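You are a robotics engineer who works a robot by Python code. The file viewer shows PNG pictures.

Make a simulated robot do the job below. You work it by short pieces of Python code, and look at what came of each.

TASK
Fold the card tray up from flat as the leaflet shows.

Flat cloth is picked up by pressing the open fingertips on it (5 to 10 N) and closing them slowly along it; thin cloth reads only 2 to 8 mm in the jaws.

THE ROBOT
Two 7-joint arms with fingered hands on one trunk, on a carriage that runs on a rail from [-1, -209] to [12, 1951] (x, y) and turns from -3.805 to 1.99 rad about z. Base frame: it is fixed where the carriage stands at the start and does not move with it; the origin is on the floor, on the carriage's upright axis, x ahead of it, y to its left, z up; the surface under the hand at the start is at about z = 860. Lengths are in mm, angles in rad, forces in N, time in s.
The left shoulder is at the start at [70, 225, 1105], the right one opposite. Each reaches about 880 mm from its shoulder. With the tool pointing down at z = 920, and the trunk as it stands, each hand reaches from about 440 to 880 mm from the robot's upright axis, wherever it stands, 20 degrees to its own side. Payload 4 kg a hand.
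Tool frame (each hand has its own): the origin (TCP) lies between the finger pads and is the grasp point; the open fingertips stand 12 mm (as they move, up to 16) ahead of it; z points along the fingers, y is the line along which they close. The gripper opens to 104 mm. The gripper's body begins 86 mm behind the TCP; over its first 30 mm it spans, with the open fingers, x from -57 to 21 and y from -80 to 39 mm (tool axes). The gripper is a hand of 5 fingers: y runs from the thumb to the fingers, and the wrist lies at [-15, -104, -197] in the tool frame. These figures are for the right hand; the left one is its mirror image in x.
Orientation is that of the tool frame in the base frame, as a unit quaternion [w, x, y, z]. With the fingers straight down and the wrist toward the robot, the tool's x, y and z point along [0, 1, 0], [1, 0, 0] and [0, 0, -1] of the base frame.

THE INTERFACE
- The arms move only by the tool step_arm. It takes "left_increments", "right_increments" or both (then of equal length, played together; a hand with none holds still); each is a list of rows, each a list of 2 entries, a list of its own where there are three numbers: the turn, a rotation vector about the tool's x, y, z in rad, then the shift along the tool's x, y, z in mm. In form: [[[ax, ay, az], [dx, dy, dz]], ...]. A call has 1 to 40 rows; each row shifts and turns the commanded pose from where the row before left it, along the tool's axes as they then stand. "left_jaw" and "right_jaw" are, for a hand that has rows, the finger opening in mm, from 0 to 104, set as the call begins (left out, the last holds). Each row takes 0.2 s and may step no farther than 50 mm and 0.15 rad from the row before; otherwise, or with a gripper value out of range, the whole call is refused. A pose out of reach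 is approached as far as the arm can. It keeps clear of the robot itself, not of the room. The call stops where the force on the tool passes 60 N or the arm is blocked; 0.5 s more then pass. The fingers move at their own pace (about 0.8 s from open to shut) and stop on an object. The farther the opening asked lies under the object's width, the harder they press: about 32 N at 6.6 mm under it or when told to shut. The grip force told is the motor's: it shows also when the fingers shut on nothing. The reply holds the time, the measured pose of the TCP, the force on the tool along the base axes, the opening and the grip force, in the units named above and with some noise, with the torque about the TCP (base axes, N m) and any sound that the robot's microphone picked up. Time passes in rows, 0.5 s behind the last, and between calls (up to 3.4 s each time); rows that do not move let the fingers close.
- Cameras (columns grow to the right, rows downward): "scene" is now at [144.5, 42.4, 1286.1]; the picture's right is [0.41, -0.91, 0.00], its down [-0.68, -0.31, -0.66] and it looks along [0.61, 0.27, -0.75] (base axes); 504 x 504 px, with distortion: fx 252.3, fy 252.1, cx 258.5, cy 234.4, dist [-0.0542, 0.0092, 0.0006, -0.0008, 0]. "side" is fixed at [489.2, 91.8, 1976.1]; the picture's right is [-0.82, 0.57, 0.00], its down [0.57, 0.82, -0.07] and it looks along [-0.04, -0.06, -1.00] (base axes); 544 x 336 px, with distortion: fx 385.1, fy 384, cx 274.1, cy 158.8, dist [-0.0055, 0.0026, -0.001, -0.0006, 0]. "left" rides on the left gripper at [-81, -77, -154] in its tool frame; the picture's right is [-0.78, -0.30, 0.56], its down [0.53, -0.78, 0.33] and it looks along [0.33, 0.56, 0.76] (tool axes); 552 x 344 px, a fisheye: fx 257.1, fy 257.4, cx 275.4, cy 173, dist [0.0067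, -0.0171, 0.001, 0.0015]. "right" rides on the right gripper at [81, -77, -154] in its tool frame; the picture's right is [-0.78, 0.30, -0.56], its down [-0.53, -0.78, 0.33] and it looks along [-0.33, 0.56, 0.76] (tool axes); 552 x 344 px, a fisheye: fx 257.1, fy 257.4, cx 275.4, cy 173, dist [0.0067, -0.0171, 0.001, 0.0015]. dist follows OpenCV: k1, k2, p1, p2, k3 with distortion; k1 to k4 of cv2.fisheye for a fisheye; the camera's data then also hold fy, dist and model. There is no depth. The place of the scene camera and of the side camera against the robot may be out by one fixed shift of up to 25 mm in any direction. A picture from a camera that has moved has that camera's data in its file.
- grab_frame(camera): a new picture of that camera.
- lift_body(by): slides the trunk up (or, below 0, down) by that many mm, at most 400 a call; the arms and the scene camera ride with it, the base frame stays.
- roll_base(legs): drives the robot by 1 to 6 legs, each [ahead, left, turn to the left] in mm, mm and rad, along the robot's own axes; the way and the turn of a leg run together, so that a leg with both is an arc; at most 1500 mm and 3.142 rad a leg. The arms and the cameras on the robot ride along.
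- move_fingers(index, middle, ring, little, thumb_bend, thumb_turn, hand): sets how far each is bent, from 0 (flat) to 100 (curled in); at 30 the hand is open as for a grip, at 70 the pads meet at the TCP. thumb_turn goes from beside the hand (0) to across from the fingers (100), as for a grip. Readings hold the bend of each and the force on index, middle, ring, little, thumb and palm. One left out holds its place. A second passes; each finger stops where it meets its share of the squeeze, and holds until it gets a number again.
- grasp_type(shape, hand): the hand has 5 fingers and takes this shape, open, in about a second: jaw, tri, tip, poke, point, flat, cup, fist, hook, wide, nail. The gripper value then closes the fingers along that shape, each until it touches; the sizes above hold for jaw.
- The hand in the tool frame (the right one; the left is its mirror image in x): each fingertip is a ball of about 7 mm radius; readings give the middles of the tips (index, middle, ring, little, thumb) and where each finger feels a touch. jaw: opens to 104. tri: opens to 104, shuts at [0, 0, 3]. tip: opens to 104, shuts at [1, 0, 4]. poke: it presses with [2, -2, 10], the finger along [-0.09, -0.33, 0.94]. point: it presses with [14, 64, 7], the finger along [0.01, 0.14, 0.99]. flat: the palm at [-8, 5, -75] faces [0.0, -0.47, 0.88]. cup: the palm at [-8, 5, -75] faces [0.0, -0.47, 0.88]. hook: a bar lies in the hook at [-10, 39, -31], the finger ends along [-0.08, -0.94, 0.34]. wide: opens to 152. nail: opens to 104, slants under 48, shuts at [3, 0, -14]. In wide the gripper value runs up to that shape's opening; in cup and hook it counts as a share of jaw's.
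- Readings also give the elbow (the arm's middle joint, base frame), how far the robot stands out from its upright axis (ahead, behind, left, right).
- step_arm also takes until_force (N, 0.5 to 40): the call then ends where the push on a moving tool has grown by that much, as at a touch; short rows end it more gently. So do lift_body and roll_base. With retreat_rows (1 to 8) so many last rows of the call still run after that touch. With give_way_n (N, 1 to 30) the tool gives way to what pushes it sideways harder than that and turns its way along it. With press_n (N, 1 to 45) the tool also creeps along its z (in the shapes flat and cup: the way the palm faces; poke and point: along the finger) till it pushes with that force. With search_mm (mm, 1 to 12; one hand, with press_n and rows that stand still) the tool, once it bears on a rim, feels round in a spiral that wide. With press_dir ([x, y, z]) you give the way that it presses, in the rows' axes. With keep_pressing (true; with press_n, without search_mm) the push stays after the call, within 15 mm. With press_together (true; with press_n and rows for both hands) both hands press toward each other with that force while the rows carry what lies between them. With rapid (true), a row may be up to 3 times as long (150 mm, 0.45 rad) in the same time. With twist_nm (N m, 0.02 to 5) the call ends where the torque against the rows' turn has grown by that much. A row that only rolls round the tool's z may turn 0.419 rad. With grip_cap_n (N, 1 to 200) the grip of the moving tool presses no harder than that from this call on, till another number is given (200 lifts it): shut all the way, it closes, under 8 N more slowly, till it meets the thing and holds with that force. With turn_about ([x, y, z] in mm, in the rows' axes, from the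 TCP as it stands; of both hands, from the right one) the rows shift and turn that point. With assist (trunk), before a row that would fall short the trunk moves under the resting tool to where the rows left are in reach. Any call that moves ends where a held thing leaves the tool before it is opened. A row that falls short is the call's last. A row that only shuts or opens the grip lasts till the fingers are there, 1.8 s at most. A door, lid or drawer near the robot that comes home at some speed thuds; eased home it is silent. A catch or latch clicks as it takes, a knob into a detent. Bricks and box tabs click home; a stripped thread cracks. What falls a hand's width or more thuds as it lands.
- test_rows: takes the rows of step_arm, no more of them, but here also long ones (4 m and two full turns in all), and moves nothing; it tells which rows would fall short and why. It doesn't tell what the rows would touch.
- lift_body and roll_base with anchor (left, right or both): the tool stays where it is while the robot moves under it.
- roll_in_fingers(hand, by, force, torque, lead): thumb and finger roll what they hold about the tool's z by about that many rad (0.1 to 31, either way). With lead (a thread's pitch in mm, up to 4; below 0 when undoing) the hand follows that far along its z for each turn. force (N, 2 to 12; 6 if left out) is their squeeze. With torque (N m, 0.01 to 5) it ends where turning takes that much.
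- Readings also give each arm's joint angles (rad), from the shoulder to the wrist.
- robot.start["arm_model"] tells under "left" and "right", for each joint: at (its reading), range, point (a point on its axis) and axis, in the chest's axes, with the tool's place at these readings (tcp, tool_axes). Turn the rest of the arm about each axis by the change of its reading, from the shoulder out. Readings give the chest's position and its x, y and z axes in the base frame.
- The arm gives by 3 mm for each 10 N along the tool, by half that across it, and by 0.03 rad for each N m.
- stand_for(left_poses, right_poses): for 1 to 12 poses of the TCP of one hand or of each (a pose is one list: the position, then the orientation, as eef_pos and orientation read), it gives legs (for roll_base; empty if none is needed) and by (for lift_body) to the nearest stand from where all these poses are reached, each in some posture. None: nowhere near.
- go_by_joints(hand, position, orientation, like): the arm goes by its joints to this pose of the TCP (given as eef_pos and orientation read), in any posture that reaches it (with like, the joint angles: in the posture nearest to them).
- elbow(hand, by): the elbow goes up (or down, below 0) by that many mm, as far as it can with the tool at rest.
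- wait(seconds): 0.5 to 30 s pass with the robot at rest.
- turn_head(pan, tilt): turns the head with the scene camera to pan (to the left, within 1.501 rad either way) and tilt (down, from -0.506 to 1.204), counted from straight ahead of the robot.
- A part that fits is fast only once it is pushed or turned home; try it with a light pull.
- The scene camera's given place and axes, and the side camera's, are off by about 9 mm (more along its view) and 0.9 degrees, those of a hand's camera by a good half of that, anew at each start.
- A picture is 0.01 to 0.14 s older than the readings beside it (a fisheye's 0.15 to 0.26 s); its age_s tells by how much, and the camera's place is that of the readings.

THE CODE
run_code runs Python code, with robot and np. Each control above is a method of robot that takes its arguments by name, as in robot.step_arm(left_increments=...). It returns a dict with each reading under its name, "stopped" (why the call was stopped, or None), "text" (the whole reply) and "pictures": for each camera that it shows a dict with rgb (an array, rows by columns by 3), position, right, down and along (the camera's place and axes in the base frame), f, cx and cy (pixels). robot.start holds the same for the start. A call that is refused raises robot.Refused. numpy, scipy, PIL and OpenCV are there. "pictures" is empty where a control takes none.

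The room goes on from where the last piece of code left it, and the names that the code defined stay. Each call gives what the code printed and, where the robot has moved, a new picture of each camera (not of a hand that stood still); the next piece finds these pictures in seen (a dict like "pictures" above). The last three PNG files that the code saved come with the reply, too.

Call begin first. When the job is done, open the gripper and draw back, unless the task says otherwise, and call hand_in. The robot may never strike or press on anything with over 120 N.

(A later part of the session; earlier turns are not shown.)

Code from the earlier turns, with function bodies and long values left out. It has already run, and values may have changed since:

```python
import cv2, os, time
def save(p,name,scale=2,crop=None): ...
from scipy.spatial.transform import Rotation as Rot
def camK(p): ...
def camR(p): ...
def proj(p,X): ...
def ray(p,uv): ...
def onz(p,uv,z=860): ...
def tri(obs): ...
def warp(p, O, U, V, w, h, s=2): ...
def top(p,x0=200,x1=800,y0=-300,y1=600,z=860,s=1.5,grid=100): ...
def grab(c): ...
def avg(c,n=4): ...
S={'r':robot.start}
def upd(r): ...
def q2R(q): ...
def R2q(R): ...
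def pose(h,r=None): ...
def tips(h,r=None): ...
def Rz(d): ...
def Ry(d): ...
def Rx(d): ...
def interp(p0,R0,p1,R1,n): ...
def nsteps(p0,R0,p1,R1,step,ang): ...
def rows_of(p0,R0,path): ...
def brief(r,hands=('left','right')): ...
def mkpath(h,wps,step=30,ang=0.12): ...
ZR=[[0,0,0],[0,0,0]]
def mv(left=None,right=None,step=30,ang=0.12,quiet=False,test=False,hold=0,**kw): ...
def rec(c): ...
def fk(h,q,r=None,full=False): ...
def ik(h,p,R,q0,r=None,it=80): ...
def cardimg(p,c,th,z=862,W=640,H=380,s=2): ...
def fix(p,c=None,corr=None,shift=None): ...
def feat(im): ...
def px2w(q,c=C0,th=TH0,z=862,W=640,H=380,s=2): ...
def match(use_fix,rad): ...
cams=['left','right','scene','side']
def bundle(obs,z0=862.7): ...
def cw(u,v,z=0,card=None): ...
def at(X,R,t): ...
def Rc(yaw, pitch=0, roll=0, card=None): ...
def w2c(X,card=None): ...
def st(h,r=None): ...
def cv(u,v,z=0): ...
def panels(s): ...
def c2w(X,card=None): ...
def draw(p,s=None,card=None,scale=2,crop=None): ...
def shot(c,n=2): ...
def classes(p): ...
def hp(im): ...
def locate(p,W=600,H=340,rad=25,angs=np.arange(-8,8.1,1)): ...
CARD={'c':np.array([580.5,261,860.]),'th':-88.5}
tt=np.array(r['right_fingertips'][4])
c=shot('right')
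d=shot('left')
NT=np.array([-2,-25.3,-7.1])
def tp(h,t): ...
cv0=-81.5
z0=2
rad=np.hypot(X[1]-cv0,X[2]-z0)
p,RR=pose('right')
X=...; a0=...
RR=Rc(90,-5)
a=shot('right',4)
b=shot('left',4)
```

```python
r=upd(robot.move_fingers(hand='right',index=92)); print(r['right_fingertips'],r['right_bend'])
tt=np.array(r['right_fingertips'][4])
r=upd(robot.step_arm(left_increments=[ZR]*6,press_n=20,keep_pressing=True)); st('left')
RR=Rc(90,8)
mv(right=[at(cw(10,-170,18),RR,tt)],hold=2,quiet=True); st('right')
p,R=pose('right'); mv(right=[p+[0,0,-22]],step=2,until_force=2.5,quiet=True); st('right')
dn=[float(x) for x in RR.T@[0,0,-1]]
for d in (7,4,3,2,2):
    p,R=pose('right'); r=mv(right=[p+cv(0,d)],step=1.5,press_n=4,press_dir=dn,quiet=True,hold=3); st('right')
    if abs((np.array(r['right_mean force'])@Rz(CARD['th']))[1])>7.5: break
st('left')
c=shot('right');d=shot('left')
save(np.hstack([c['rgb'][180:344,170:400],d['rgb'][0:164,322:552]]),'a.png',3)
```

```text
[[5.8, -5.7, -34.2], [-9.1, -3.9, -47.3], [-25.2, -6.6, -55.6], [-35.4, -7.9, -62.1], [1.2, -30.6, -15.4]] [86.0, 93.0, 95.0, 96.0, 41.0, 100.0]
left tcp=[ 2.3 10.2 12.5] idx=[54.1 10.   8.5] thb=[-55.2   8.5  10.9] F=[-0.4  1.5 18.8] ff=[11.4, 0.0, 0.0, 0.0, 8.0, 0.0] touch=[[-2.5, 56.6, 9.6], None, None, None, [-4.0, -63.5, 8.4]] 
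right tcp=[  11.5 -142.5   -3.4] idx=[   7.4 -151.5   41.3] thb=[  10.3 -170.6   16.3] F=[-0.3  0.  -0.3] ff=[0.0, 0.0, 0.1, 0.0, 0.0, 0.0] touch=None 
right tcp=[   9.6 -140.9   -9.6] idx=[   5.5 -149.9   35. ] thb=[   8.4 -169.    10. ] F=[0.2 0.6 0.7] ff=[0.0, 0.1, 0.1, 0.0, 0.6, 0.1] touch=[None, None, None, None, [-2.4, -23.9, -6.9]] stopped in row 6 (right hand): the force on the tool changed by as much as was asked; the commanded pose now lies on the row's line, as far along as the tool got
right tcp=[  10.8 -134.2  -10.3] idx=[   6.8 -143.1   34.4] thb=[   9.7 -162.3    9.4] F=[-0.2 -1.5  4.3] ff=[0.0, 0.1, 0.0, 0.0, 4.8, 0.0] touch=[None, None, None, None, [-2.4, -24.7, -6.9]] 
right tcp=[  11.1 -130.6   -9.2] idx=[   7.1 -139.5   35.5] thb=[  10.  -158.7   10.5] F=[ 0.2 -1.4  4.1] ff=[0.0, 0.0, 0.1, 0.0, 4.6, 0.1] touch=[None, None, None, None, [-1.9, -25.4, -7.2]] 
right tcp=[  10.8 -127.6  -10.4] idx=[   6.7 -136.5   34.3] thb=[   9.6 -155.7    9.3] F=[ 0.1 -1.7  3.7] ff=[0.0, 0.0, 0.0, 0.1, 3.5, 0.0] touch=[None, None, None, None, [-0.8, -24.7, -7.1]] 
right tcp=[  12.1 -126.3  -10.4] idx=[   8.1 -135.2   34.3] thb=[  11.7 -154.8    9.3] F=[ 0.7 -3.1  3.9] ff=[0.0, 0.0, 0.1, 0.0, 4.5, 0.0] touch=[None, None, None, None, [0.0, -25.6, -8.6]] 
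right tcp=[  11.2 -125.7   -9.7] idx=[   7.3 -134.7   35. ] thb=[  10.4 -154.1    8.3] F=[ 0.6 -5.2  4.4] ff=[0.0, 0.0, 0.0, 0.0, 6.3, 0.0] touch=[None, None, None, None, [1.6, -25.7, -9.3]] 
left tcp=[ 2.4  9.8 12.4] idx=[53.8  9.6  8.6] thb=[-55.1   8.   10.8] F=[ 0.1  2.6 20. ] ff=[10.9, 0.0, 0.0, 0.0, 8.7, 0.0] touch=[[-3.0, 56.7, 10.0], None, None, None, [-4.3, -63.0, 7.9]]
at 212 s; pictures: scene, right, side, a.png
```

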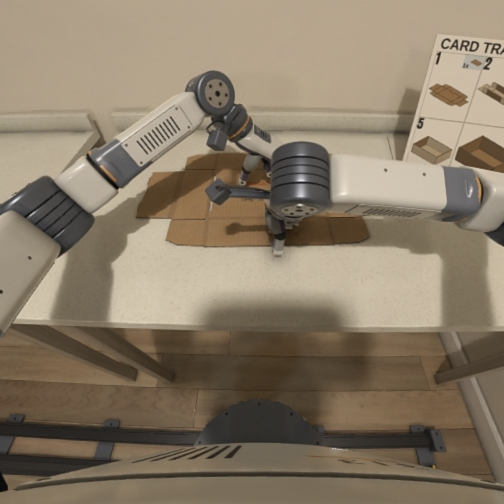

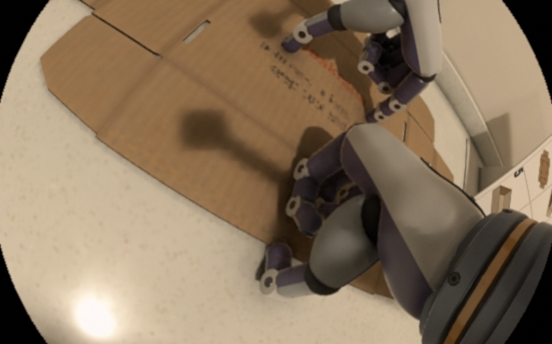

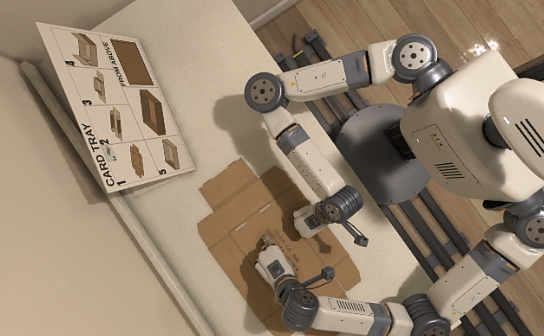

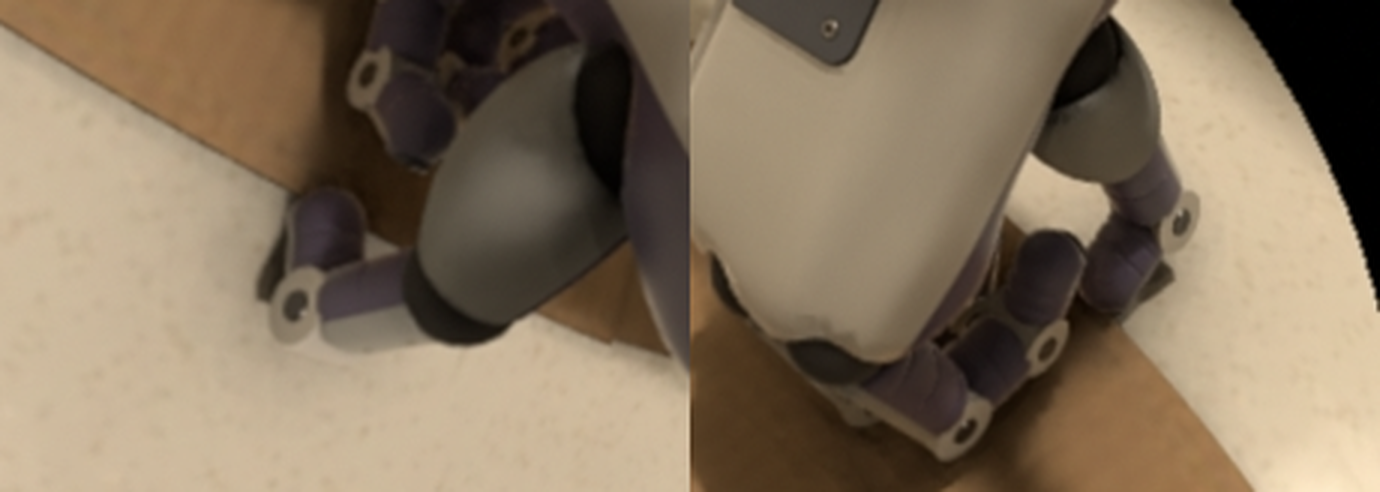

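```python
NT=np.array([0,-25,-7.2])
def arcstep(h,t,hinge,dirv,a1,Fr=5,n=5,rot=0,dr=0,press=True,hold=2):
    # hinge: card coords point; dirv: card-plane unit vector pointing outward from the hinge (flat flap)
    dirv=np.array([dirv[0],dirv[1],0.]); hinge=np.array(hinge,float); ax=np.cross(dirv,[0,0,1.])
    X=tp(h,t); d=X-hinge; s=d@ax; r0=np.hypot(d@dirv,d[2]); a0=np.degrees(np.arctan2(d[2],d@dirv))
    R0=pose(h)[1]; wps=[]
    for k in range(1,n+1):
        a=np.radians(a0+(a1-a0)*k/n); rr=r0+dr*k/n
        Rk=Rot.from_rotvec(cv(*ax)*np.radians(rot*k/n)).as_matrix()@R0
        wps.append(at(c2w(hinge+s*ax+rr*(np.cos(a)*dirv+np.sin(a)*np.array([0,0,1.]))),Rk,t))
    am=np.radians((a0+a1)/2); rad=cv(*(np.cos(am)*dirv+np.sin(am)*np.array([0,0,1.])))
    kw=dict(press_n=Fr,press_dir=[float(x) for x in R0.T@(-rad)]) if press else {}
    r=mv(**{h:wps},step=45,ang=0.14,quiet=True,hold=hold,**kw)
    X=tp(h,t); d=X-hinge; r0=np.hypot(d@dirv,d[2]); a=np.arctan2(d[2],d@dirv)
    F=np.array(r.get(h+'_mean force',r[h+'_contact_force']))@Rz(CARD['th'])
    fr=F@dirv*np.cos(a)+F[2]*np.sin(a); ft=-F@dirv*np.sin(a)+F[2]*np.cos(a)
    print(f"a={np.degrees(a):.1f} r={r0:.1f} Fr={fr:.1f} Ft={ft:.1f} ff={r[h+'_finger forces']} touch={r.get(h+'_touch')} {r['stopped'] or ''}")
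    for l in r['text'].split('\n'):
        if any(k in l for k in ('sound','heard','click','thud','reach','crack','microphone')): print('   >>',l)
    return fr,ft
for a1 in (4,8,13,18,24,30,37,45):
    fr,ft=arcstep('right',NT,(0,-81.5,2),(0,-1),a1,Fr=6)
    if abs(fr)<1.5 and abs(ft)<0.8: break
st('left')
```

```text
a=2.2 r=67.4 Fr=4.4 Ft=-0.8 ff=[0.0, 0.0, 0.1, 0.1, 4.9, 0.0] touch=[None, None, None, None, [-1.0, -27.9, -5.9]] 
a=7.7 r=66.4 Fr=5.5 Ft=-2.2 ff=[0.1, 0.0, 0.0, 0.0, 5.0, 0.0] touch=[None, None, None, None, [-1.8, -28.4, -4.9]] 
a=13.5 r=65.7 Fr=3.4 Ft=-1.8 ff=[0.1, 0.0, 0.0, 0.0, 0.0, 0.1] touch=None 
a=18.7 r=53.2 Fr=-0.0 Ft=0.1 ff=[0.0, 0.0, 0.0, 0.0, 0.0, 0.1] touch=None 
left tcp=[ 2.2 10.  12.4] idx=[54.6  9.9  9.5] thb=[-55.3   8.3  10.8] F=[-0.5  1.7 21.1] ff=[10.9, 0.0, 0.1, 0.1, 10.0, 0.1] touch=[[-3.4, 57.9, 9.0], None, None, None, [-3.8, -63.5, 7.7]]
at 222 s; pictures: scene, right, side
```

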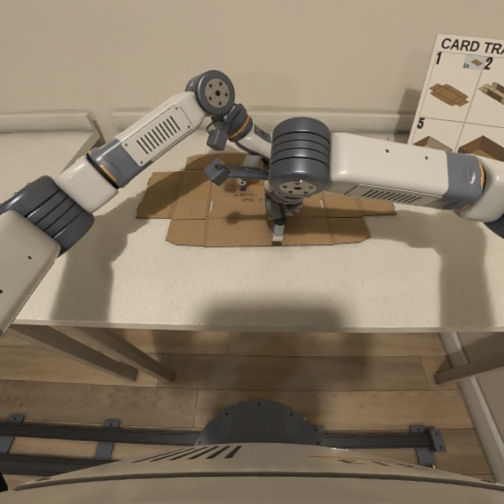

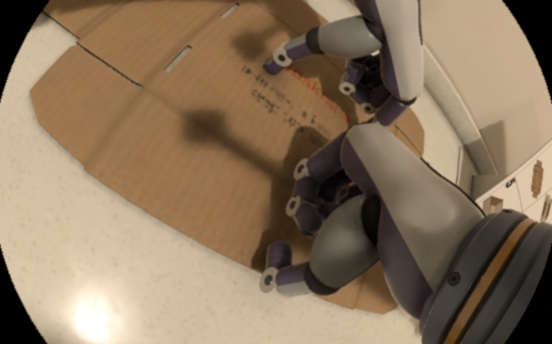

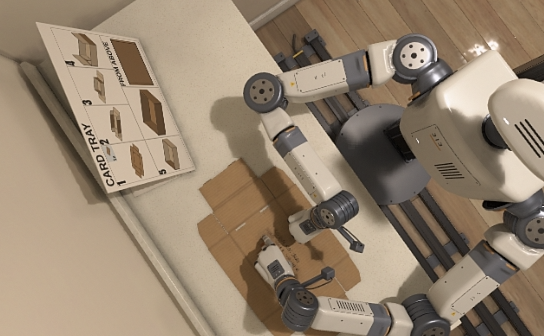

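```python
RR=Rc(90,3)
mv(right=[at(cw(15,-175,40),RR,tt)],quiet=True)
p,R=pose('left'); RL=Rc(0)
mv(left=[p+[0,0,30],(cw(0,102,45),RL),(cw(0,102,22),RL)],quiet=True,hold=1)
p,R=pose('left'); mv(left=[p+[0,0,-20]],step=3,until_force=3,quiet=True); st('left')
r=upd(robot.step_arm(left_increments=[ZR]*8,press_n=20,keep_pressing=True)); st('left')
print(locate(shot('side'),angs=np.arange(-2,2.1,1)),locate(shot('right'),angs=np.arange(-2,2.1,1)))
mv(right=[at(cw(15,-166,16),RR,tt)],hold=1,quiet=True)
p,R=pose('right'); mv(right=[p+[0,0,-22]],step=2,until_force=2.5,quiet=True); st('right')
dn=[float(x) for x in RR.T@[0,0,-1]]
for d in (7,3,3,2,2,2):
    p,R=pose('right'); r=mv(right=[p+cv(0,d)],step=1.5,press_n=3,press_dir=dn,quiet=True,hold=3); st('right')
    if abs((np.array(r['right_mean force'])@Rz(CARD['th']))[1])>5: break
```

```text
left tcp=[ -1.2 101.   12. ] idx=[ 55.8 100.1   9.4] thb=[-59.5 101.7  10.3] F=[0.9 0.2 2.2] ff=[1.3, 0.1, 0.0, 0.1, 1.3, 0.0] touch=[[0.0, 56.9, 9.4], None, None, None, [-0.6, -57.0, 9.9]] stopped in row 2 (left hand): the force on the tool changed by as much as was asked; the commanded pose now lies on the row's line, as far along as the tool got
left tcp=[ -1.4 100.2  10.3] idx=[ 57.2 100.6   7.3] thb=[-59.8 100.5  10. ] F=[-1.3 -0.4 16.5] ff=[8.7, 0.1, 0.1, 0.0, 10.7, 0.0] touch=[[0.1, 59.3, 6.6], None, None, None, [-2.8, -64.0, 6.8]] 
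(0.2971082925796509, np.float64(-88.5), array([583.53, 260.08, 860.  ])) (0.2014026790857315, np.float64(-87.75), array([581.46, 262.04, 860.  ]))
right tcp=[  16.2 -135.9   -7.7] idx=[  12.2 -148.9   36. ] thb=[  14.3 -165.6    8.8] F=[ 0.6  0.3 -0.3] ff=[0.0, 0.0, 0.0, 0.1, 0.2, 0.0] touch=None stopped in row 5 (right hand): the force on the tool changed by as much as was asked; the commanded pose now lies on the row's line, as far along as the tool got
right tcp=[  18.2 -128.6   -7.8] idx=[  14.2 -141.5   35.9] thb=[  17.2 -157.7    8.1] F=[ 0.2 -1.1  3.1] ff=[0.0, 0.0, 0.1, 0.0, 1.5, 0.0] touch=[None, None, None, None, [-2.4, -24.6, -6.6]] 
right tcp=[  16.3 -127.6   -7.9] idx=[  12.1 -140.5   35.8] thb=[  15.3 -156.6    7.9] F=[ 0.  -1.8  3. ] ff=[0.0, 0.2, 0.0, 0.0, 4.4, 0.0] touch=[None, None, None, None, [-1.7, -24.6, -7.7]] 
right tcp=[  16.4 -126.2   -8.4] idx=[  12.4 -139.    35.3] thb=[  15.7 -156.8    7. ] F=[ 1.  -5.7  3.5] ff=[0.0, 0.0, 0.1, 0.1, 6.8, 0.0] touch=[None, None, None, None, [-0.4, -26.1, -7.7]]
at 241 s; pictures: scene, right, left, side
```

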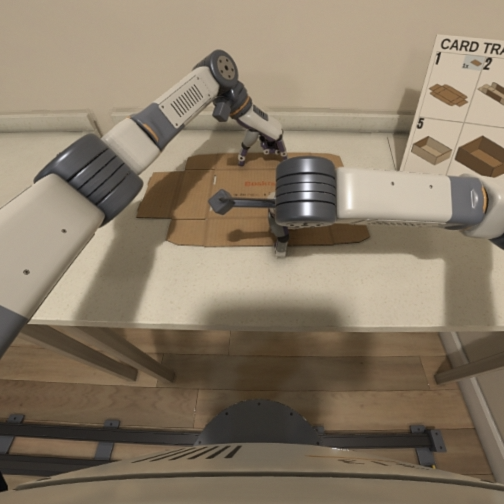

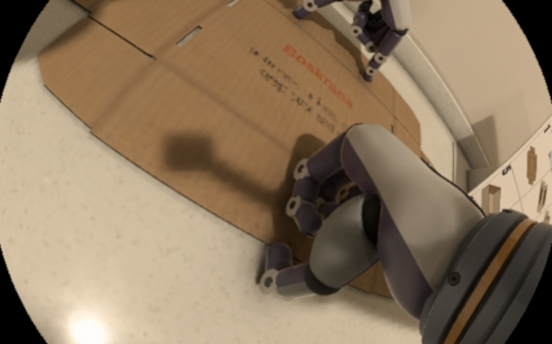

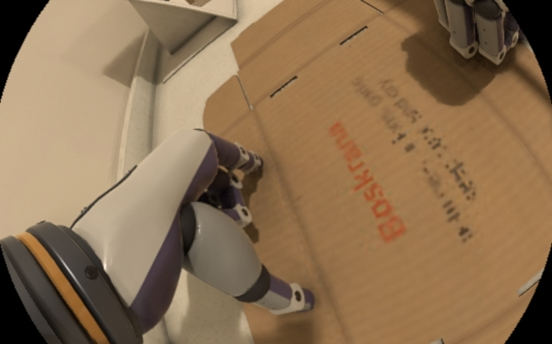

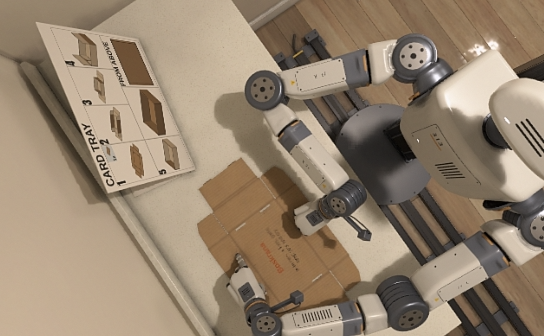

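```python
for a1 in (2,5,9,13,18,23,28):
    fr,ft=arcstep('right',NT,(0,82.5,2),(0,-1),a1,Fr=6.5,n=6)
    if S['r'].get('right_touch') is None: break
st('left')
```

```text
a=1.8 r=231.1 Fr=5.3 Ft=-0.2 ff=[0.1, 0.0, 0.0, 0.0, 5.2, 0.1] touch=[None, None, None, None, [-1.6, -27.2, -6.6]] 
a=5.1 r=231.2 Fr=6.5 Ft=-0.8 ff=[0.0, 0.0, 0.0, 0.1, 6.8, 0.0] touch=[None, None, None, None, [-2.3, -27.9, -5.1]] 
a=9.1 r=230.4 Fr=6.2 Ft=-1.1 ff=[0.1, 0.0, 0.0, 0.1, 7.3, 0.0] touch=[None, None, None, None, [-1.5, -28.1, -5.1]] 
a=12.8 r=229.9 Fr=6.0 Ft=-1.1 ff=[0.0, 0.0, 0.1, 0.0, 6.5, 0.1] touch=[None, None, None, None, [-2.6, -28.1, -5.1]] 
a=18.1 r=230.4 Fr=6.5 Ft=-1.5 ff=[0.0, 0.1, 0.0, 0.0, 6.1, 0.1] touch=[None, None, None, None, [-1.4, -28.3, -5.4]] 
a=23.3 r=230.2 Fr=6.5 Ft=-1.5 ff=[0.1, 0.0, 0.0, 0.0, 6.7, 0.0] touch=[None, None, None, None, [-2.3, -27.4, -5.1]] 
a=27.7 r=231.3 Fr=6.0 Ft=-1.8 ff=[0.1, 0.0, 0.0, 0.0, 5.9, 0.0] touch=[None, None, None, None, [-2.5, -28.2, -5.4]] 
left tcp=[ -1.2 100.4  10.2] idx=[ 58.6 100.1   6.8] thb=[-60.8 100.4   9.9] F=[-1.7  3.5 19.4] ff=[8.7, 0.0, 0.0, 0.0, 10.7, 0.0] touch=[[0.1, 59.7, 5.8], None, None, None, [-2.9, -64.1, 6.6]]
at 257 s; pictures: scene, right, side
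```

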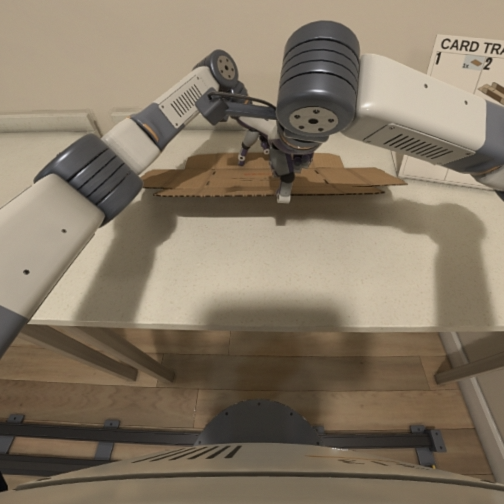

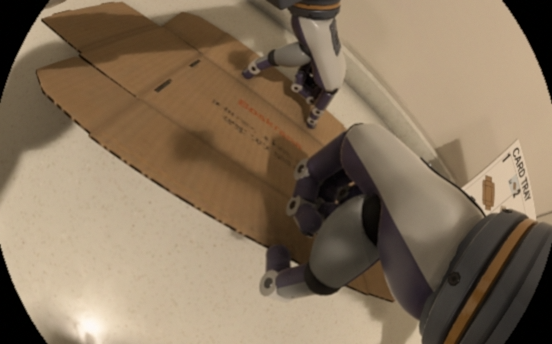

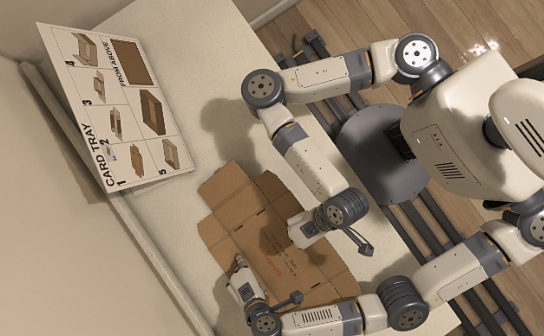

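```python
for a1 in (32,36,41,46):
    fr,ft=arcstep('right',NT,(0,82.5,2),(0,-1),a1,Fr=8,n=6,rot=-3*0)
    if S['r'].get('right_touch') is None: break
st('left')
```

```text
a=32.4 r=231.3 Fr=8.1 Ft=-1.4 ff=[0.0, 0.1, 0.0, 0.0, 8.0, 0.0] touch=[None, None, None, None, [-1.2, -28.3, -4.4]] 
a=36.3 r=230.9 Fr=8.6 Ft=-1.5 ff=[0.1, 0.1, 0.0, 0.0, 8.4, 0.0] touch=[None, None, None, None, [-2.4, -28.1, -4.6]] 
a=40.7 r=231.6 Fr=7.6 Ft=-2.1 ff=[0.0, 0.0, 0.0, 0.1, 7.6, 0.0] touch=[None, None, None, None, [-2.2, -27.2, -5.3]] 
a=45.9 r=231.2 Fr=7.9 Ft=-2.3 ff=[0.1, 0.0, 0.0, 0.1, 6.5, 0.0] touch=[None, None, None, None, [-2.3, -27.8, -6.2]] 
left tcp=[ -1.2 100.6  10.2] idx=[ 58.3 100.    8.3] thb=[-60.8 100.6  10. ] F=[-1.5  4.6 19.5] ff=[8.7, 0.0, 0.1, 0.0, 11.5, 0.0] touch=[[-0.2, 59.9, 6.0], None, None, None, [-3.3, -64.9, 7.1]]
at 267 s; pictures: scene, right, side
```

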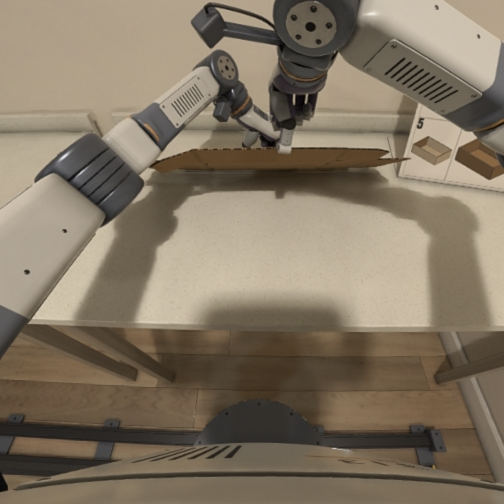

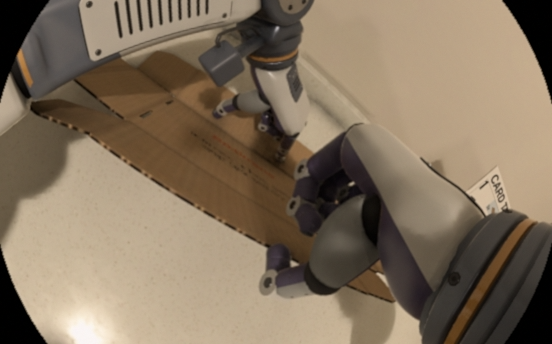

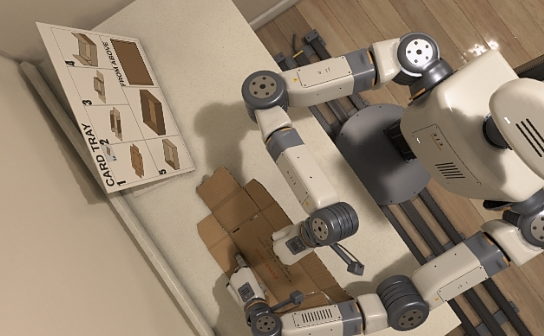

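```python
for a1 in (40,35,30,25,20,16,12):
    fr,ft=arcstep('right',NT,(0,82.5,2),(0,-1),a1,Fr=5,n=5,hold=5)
    if S['r'].get('right_touch') is None or ft>-0.1: break
```

```text
a=40.5 r=232.5 Fr=5.0 Ft=-0.9 ff=[0.0, 0.0, 0.1, 0.1, 4.9, 0.0] touch=[None, None, None, None, [-2.2, -26.0, -5.1]] 
a=34.4 r=231.9 Fr=5.4 Ft=-0.6 ff=[0.0, 0.0, 0.1, 0.1, 4.8, 0.0] touch=[None, None, None, None, [-2.2, -26.1, -6.2]] 
a=30.1 r=231.8 Fr=5.1 Ft=-0.6 ff=[0.0, 0.1, 0.0, 0.0, 5.8, 0.1] touch=[None, None, None, None, [-2.5, -26.7, -5.6]] 
a=25.0 r=232.6 Fr=5.1 Ft=-0.4 ff=[0.0, 0.0, 0.1, 0.0, 5.4, 0.1] touch=[None, None, None, None, [-1.9, -26.2, -6.0]] 
a=19.9 r=231.5 Fr=5.1 Ft=-0.1 ff=[0.1, 0.1, 0.1, 0.1, 4.6, 0.0] touch=[None, None, None, None, [-1.6, -25.6, -5.3]] 
a=16.0 r=231.2 Fr=4.9 Ft=0.1 ff=[0.0, 0.1, 0.1, 0.0, 4.8, 0.0] touch=[None, None, None, None, [-1.7, -26.2, -6.8]]
at 283 s; pictures: scene, right, side
```

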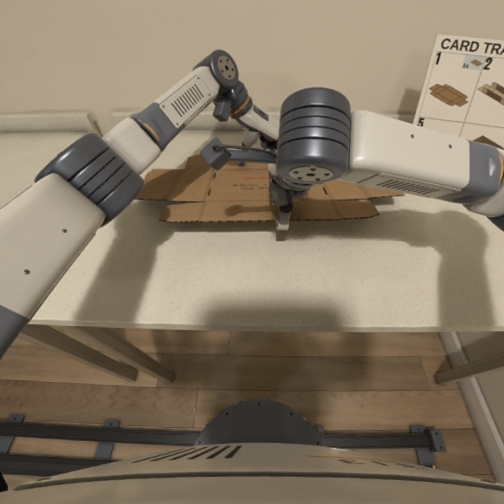

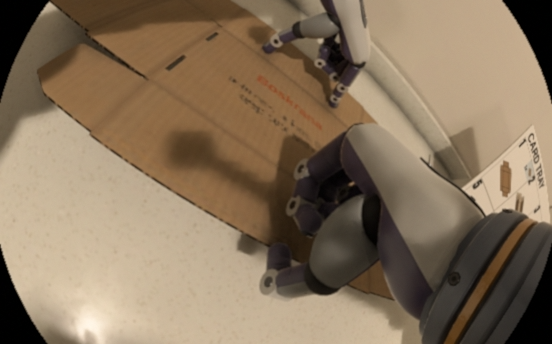

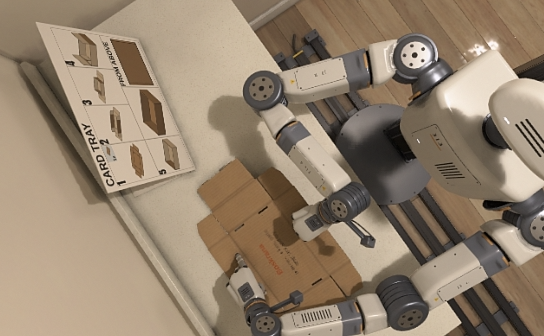

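```python
p,R=pose('right'); mv(right=[p+cv(0,-14,4)],step=3,quiet=True,hold=3); st('right')
def edge_fit(ps,fn,xs,pts=30):
    pass
a=shot('right',2);b=shot('scene',2);c=shot('left',2)
def drawpts(p,Ps,scale=2,crop=None,col=(0,255,255)):
    im=cv2.resize(p['rgb'],None,fx=scale,fy=scale,interpolation=cv2.INTER_CUBIC)
    for P in Ps:
        P=np.array(P,float); Q=np.vstack([np.linspace(P[i],P[i+1],10) for i in range(len(P)-1)])
        q=(proj(p,c2w(Q))+0.5)*scale-0.5
        cv2.polylines(im,[np.clip(q*16,-1e6,1e6).astype(np.int32)],False,col,1,cv2.LINE_AA,4)
    if crop: im=im[int(crop[1]*scale):int(crop[3]*scale),int(crop[0]*scale):int(crop[2]*scale)]
    return im
Ls=[[[u,82.5-234*np.cos(np.radians(t)),2+234*np.sin(np.radians(t))] for u in (-125,125)] for t in (10,15,20)]
save(drawpts(b,Ls,4,(130,130,410,260)),'a.png',1)
```

```text
right tcp=[  17.4 -130.1   61.5] idx=[  13.4 -143.1  105.1] thb=[  16.7 -158.9   78.3] F=[-0.  -0.2  0.3] ff=[0.0, 0.0, 0.0, 0.1, 0.0, 0.1] touch=None
at 287 s; pictures: scene, right, side, a.png
```

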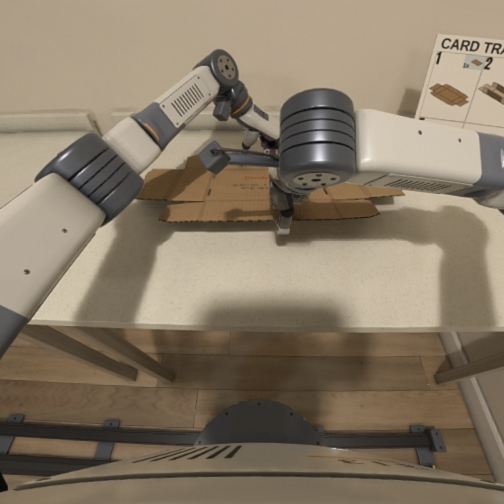

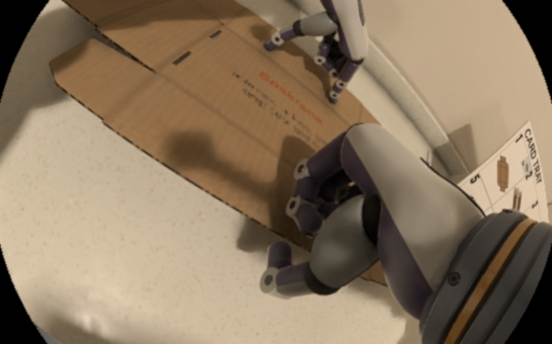

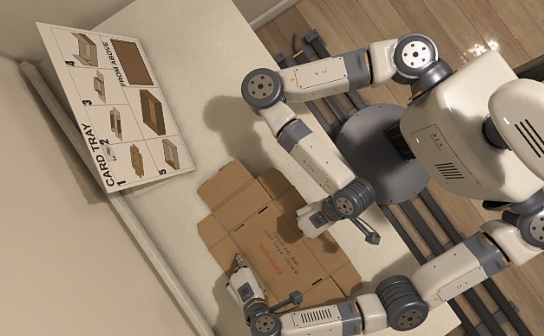

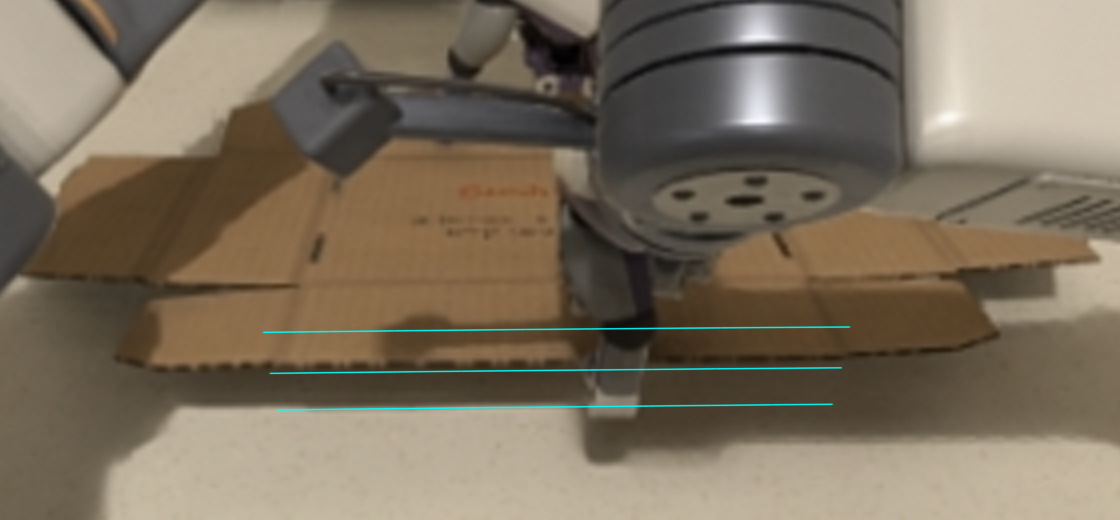

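```python
RR=Rc(90,-8)
mv(right=[at(cw(10,-162,55),RR,tt),at(cw(10,-133,49),RR,tt)],step=4,quiet=True,hold=3); st('right')
a=shot('right')
p,R=pose('left'); mv(left=[p+cv(0,-3,50)],step=6,quiet=True,hold=2); st('right')
mv(right=[at(cw(10,-139,30),RR,tt),at(cw(10,-141.5,11),RR,tt)],step=4,quiet=True,hold=3); st('right')
mv(left=[(cw(0,10,70),RL),(cw(0,0,35),RL)],quiet=True,hold=1)
save(a,'a.png',2)
```

```text
right tcp=[ 11.1 -97.6  37.9] idx=[   7.1 -118.7   78.3] thb=[  10.3 -129.    49. ] F=[ 0.3 -0.9  0.5] ff=[0.0, 0.0, 0.0, 0.0, 1.0, 0.1] touch=[None, None, None, None, [-1.2, -40.3, -32.6]] 
right tcp=[ 10.  -93.9  37.3] idx=[   6.1 -114.9   77.7] thb=[   9.2 -125.3   48.4] F=[ 0.5 -0.1 -0. ] ff=[0.0, 0.0, 0.0, 0.0, 0.2, 0.0] touch=None 
right tcp=[  11.9 -111.3    0.2] idx=[   7.9 -132.4   40.6] thb=[  11.1 -142.8   11.3] F=[ 0.2 -0.1 -0.4] ff=[0.1, 0.0, 0.1, 0.1, 0.2, 0.0] touch=None
at 300 s; pictures: scene, right, left, side, a.png
```

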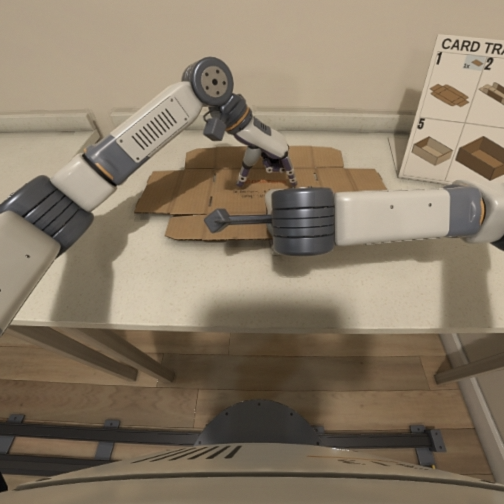

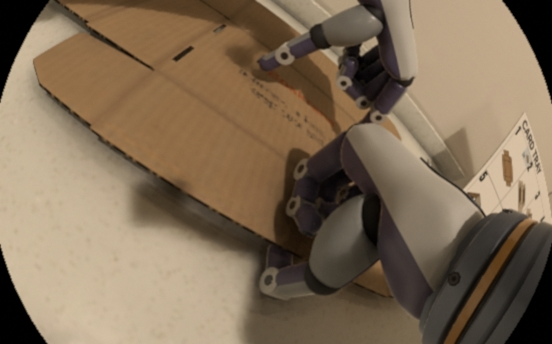

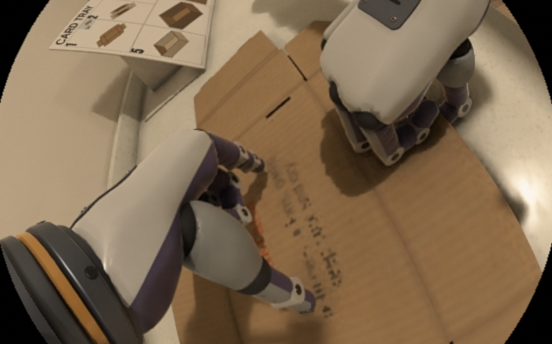

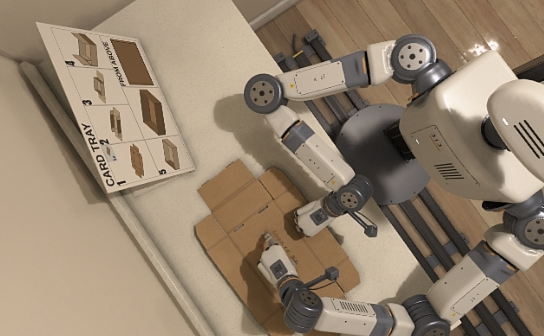

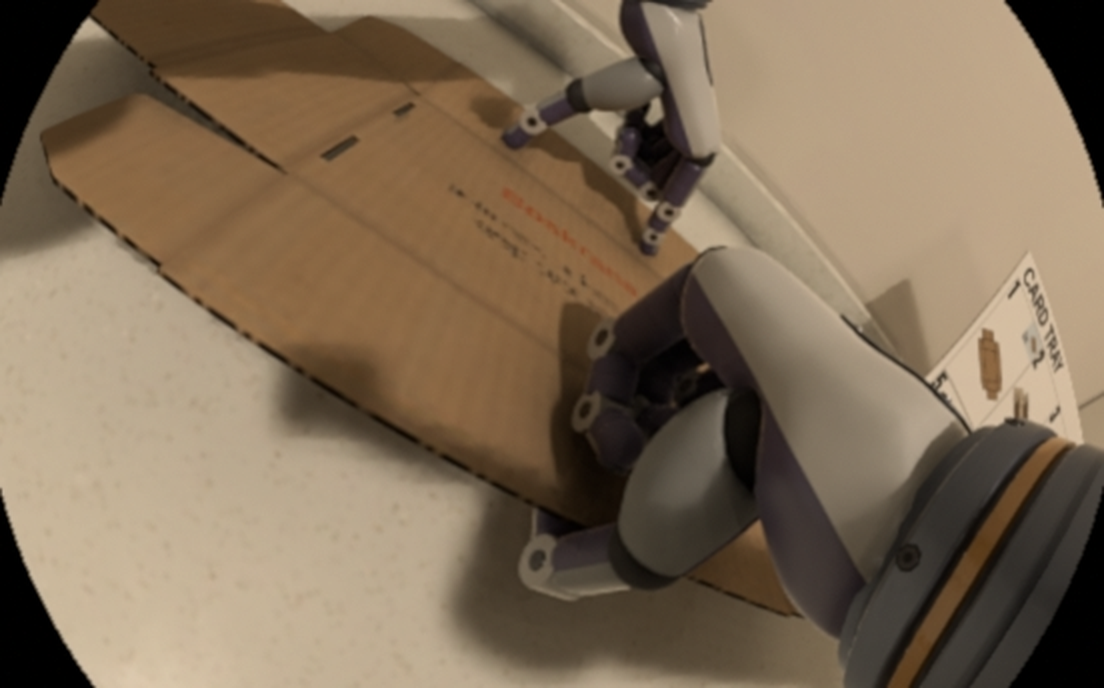

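```python
p,R=pose('right'); mv(right=[p+cv(0,5,-1)],step=2,quiet=True,hold=1); st('right')
p,R=pose('left'); mv(left=[(cw(0,0,14),RL)],step=3,quiet=True); st('left')
r=upd(robot.step_arm(left_increments=[ZR]*10,press_n=20,keep_pressing=True)); st('left'); st('right')
ps={c:shot(c) for c in cams}
for c in cams: print(c,locate(ps[c],W=280,H=170,rad=15,angs=np.arange(-2,2.1,1)))
ST={'far':22,'near':15}
save(np.hstack([draw(ps['left'],scale=1.5),draw(ps['right'],scale=1.5)]),'a.png',1)
```

```text
right tcp=[  12.5 -106.3   -0.6] idx=[   8.6 -127.2   39.8] thb=[  11.7 -137.7   10.5] F=[0.  0.2 0.1] ff=[0.0, 0.1, 0.1, 0.1, 0.2, 0.1] touch=None 
left tcp=[ 0.2 -0.1 15.5] idx=[59.6 -0.3 13.5] thb=[-59.6  -1.2  14.7] F=[ 0.1 -0.1  3.7] ff=[1.5, 0.1, 0.1, 0.0, 1.9, 0.1] touch=[[-0.3, 59.0, 7.8], None, None, None, [-1.2, -60.3, 7.8]] 
left tcp=[ 1.  -0.5  9.7] idx=[59.3 -0.8  7.3] thb=[-60.   -0.1   9.4] F=[-0.8 -1.5 15.4] ff=[10.1, 0.1, 0.0, 0.1, 9.8, 0.0] touch=[[-3.1, 62.0, 7.6], None, None, None, [-2.9, -66.0, 5.2]] 
right tcp=[  11.2 -108.8   -0.8] idx=[   7.2 -130.    39.5] thb=[  10.4 -140.7    9.1] F=[ 0.2  0.9 -3.7] ff=[0.0, 0.0, 0.1, 0.0, 3.9, 0.0] touch=[None, None, None, None, [1.9, -29.7, -19.3]] 
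left (0.0960555300116539, np.float64(-86.0), array([585.07, 267.33, 860.  ]))
right (0.24921469390392303, np.float64(-88.0), array([586.57, 259.21, 860.  ]))
scene (0.2723158895969391, np.float64(-88.75), array([587.5 , 261.15, 860.  ]))
side (0.2252310961484909, np.float64(-88.0), array([587.57, 259.25, 860.  ]))
at 306 s; pictures: scene, right, left, side, a.png
```

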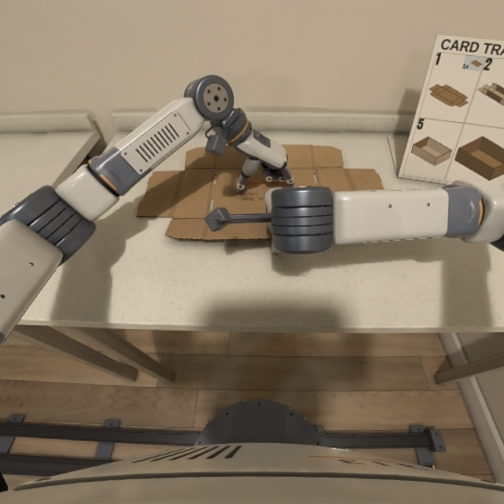

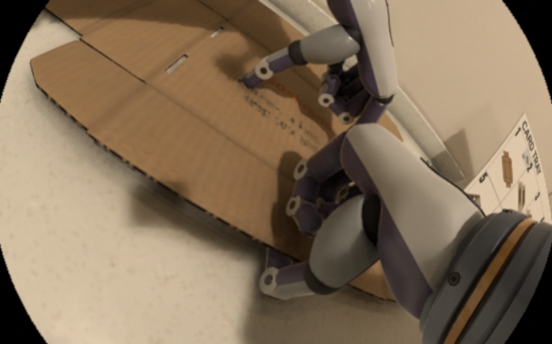

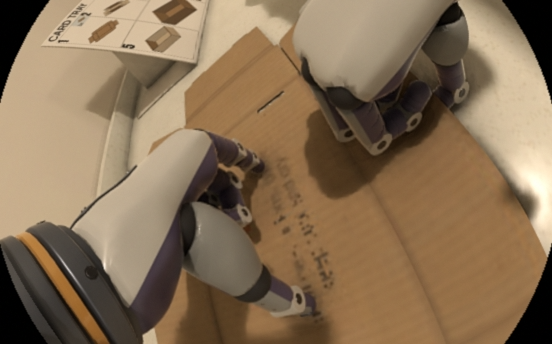

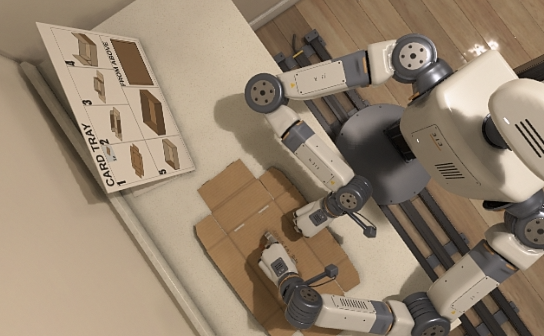

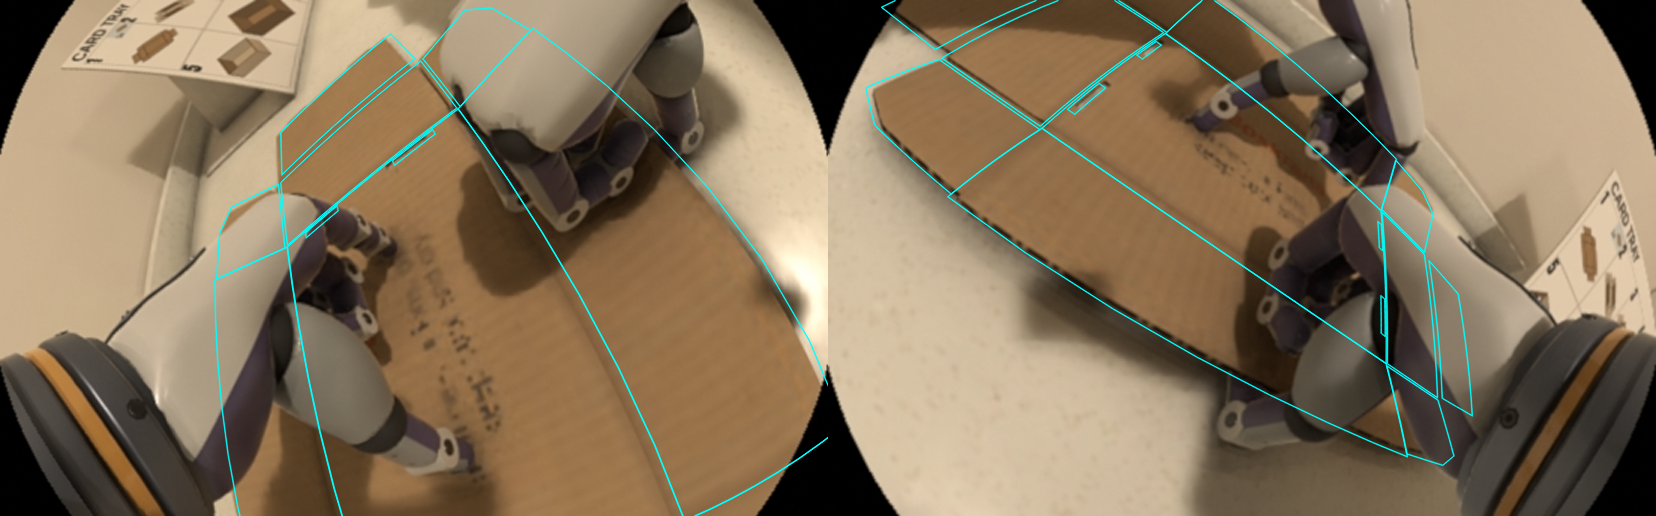

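```python
CARD={'c':np.array([587,260,860.]),'th':-88.3}
for a1,dr in ((14,-5),(26,-3),(40,0),(54,0),(66,0)):
    fr,ft=arcstep('right',tt,(0,-81.5,2),(0,-1),a1,n=5,dr=dr,press=False,hold=3)
    if S['r'].get('right_touch') is None or abs(fr)>8: break
st('left');st('right')
```

```text
a=14.3 r=62.7 Fr=2.8 Ft=-4.9 ff=[0.0, 0.0, 0.0, 0.0, 4.8, 0.0] touch=[None, None, None, None, [2.7, -28.7, -18.8]] 
a=24.8 r=60.6 Fr=3.8 Ft=-5.6 ff=[0.1, 0.0, 0.0, 0.0, 5.5, 0.1] touch=[None, None, None, None, [2.4, -28.1, -17.6]] 
a=40.9 r=60.9 Fr=-0.2 Ft=-5.4 ff=[0.0, 0.0, 0.0, 0.0, 5.1, 0.1] touch=[None, None, None, None, [1.4, -26.8, -17.2]] 
a=55.1 r=59.5 Fr=-1.7 Ft=-4.9 ff=[0.1, 0.0, 0.0, 0.1, 4.9, 0.0] touch=[None, None, None, None, [2.5, -25.9, -15.7]] 
a=64.5 r=59.9 Fr=-2.1 Ft=-4.7 ff=[0.0, 0.0, 0.0, 0.0, 4.5, 0.1] touch=[None, None, None, None, [1.9, -25.7, -14.5]] 
left tcp=[-0.1 -7.2 10.1] idx=[56.9 -7.5  8.5] thb=[-61.1  -6.7   9.6] F=[-0.2  0.3 19.8] ff=[9.9, 0.1, 0.1, 0.1, 10.1, 0.1] touch=[[-3.2, 60.5, 8.0], None, None, None, [-1.9, -67.2, 7.6]] 
right tcp=[ 10.6 -74.8  45.2] idx=[  6.5 -96.1  85.5] thb=[   8.7 -108.9   55.1] F=[-0.2 -3.4 -4. ] ff=[0.0, 0.0, 0.0, 0.0, 4.5, 0.1] touch=[None, None, None, None, [1.9, -25.7, -14.5]]
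at 316 s; pictures: scene, right, side
```

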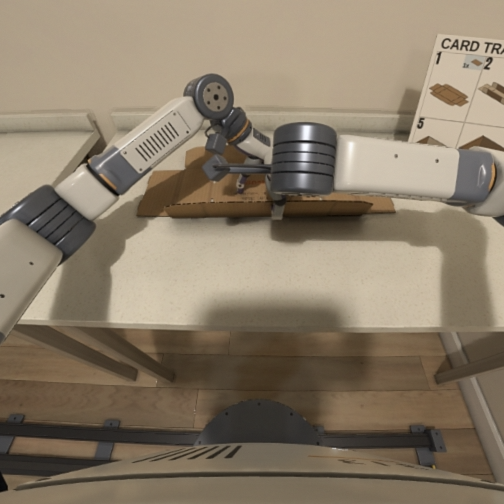

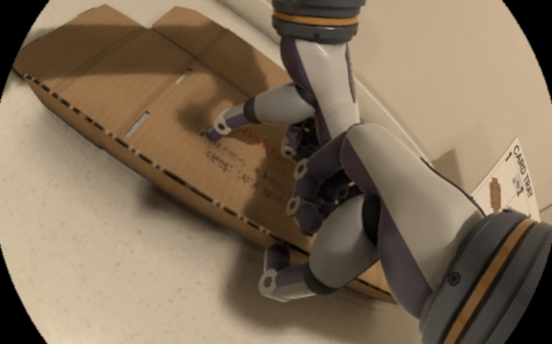

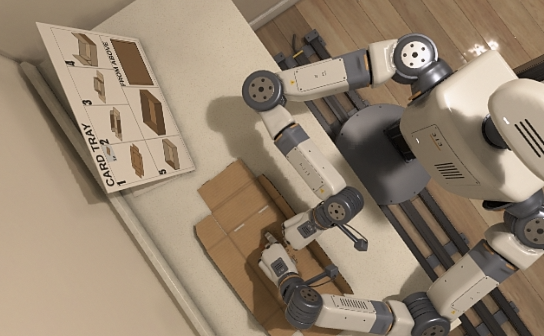

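```python
for a1 in (55,47,41,35,28):
    fr,ft=arcstep('right',tt,(0,-81.5,2),(0,-1),a1,n=3,dr=0,press=False,hold=4)
    if S['r'].get('right_touch') is None: break
p,R=pose('left')
mv(left=[p+[0,0,20],(cw(-10,48,30),RL),(cw(-10,48,16),RL)],step=15,quiet=True,hold=1)
p,R=pose('left'); mv(left=[p+[0,0,-20]],step=3,until_force=3,quiet=True); st('left')
r=upd(robot.step_arm(left_increments=[ZR]*8,press_n=20,keep_pressing=True)); st('left')
ps={c:shot(c) for c in cams}
for c in cams: print(c,locate(ps[c],W=280,H=170,rad=15,angs=np.arange(-2,2.1,1)))
ST={'far':22,'near':45}
save(np.hstack([draw(ps['left'],scale=1.5),draw(ps['right'],scale=1.5)]),'a.png',1)
```

```text
a=57.5 r=61.2 Fr=-0.3 Ft=-2.3 ff=[0.1, 0.0, 0.0, 0.0, 2.1, 0.0] touch=[None, None, None, None, [1.8, -25.5, -15.9]] 
a=46.7 r=59.0 Fr=0.3 Ft=-1.0 ff=[0.0, 0.0, 0.1, 0.0, 1.6, 0.1] touch=[None, None, None, None, [2.1, -23.9, -18.0]] 
a=42.5 r=58.7 Fr=0.3 Ft=-0.7 ff=[0.0, 0.0, 0.0, 0.0, 0.7, 0.0] touch=[None, None, None, None, [1.1, -24.2, -18.9]] 
a=33.0 r=60.1 Fr=-0.1 Ft=-0.1 ff=[0.0, 0.0, 0.0, 0.0, 0.1, 0.0] touch=None 
left tcp=[-10.4  49.6  10.7] idx=[48.7 49.4  8.7] thb=[-70.8  50.5  10.1] F=[-0.2  0.2  3.1] ff=[1.9, 0.0, 0.0, 0.0, 1.3, 0.0] touch=[[-0.2, 59.2, 8.5], None, None, None, [-0.1, -60.1, 8.2]] stopped in row 2 (left hand): the force on the tool changed by as much as was asked; the commanded pose now lies on the row's line, as far along as the tool got
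left tcp=[-11.   49.8   9.6] idx=[48.7 49.1  7.7] thb=[-68.6  49.9   9. ] F=[-0.8  1.1 17.4] ff=[6.3, 0.0, 0.0, 0.1, 13.3, 0.0] touch=[[-0.3, 59.4, 6.3], None, None, None, [-2.6, -63.4, 7.7]] 
left (0.2635938823223114, np.float64(-88.55), array([584.  , 259.92, 860.  ]))
right (0.24886362254619598, np.float64(-87.55), array([586.  , 259.96, 860.  ]))
scene (0.1684499830007553, np.float64(-90.8), array([585.03, 262.03, 860.  ]))
side (0.4379221796989441, np.float64(-88.05), array([587., 260., 860.]))
at 331 s; pictures: scene, right, left, side, a.png
```

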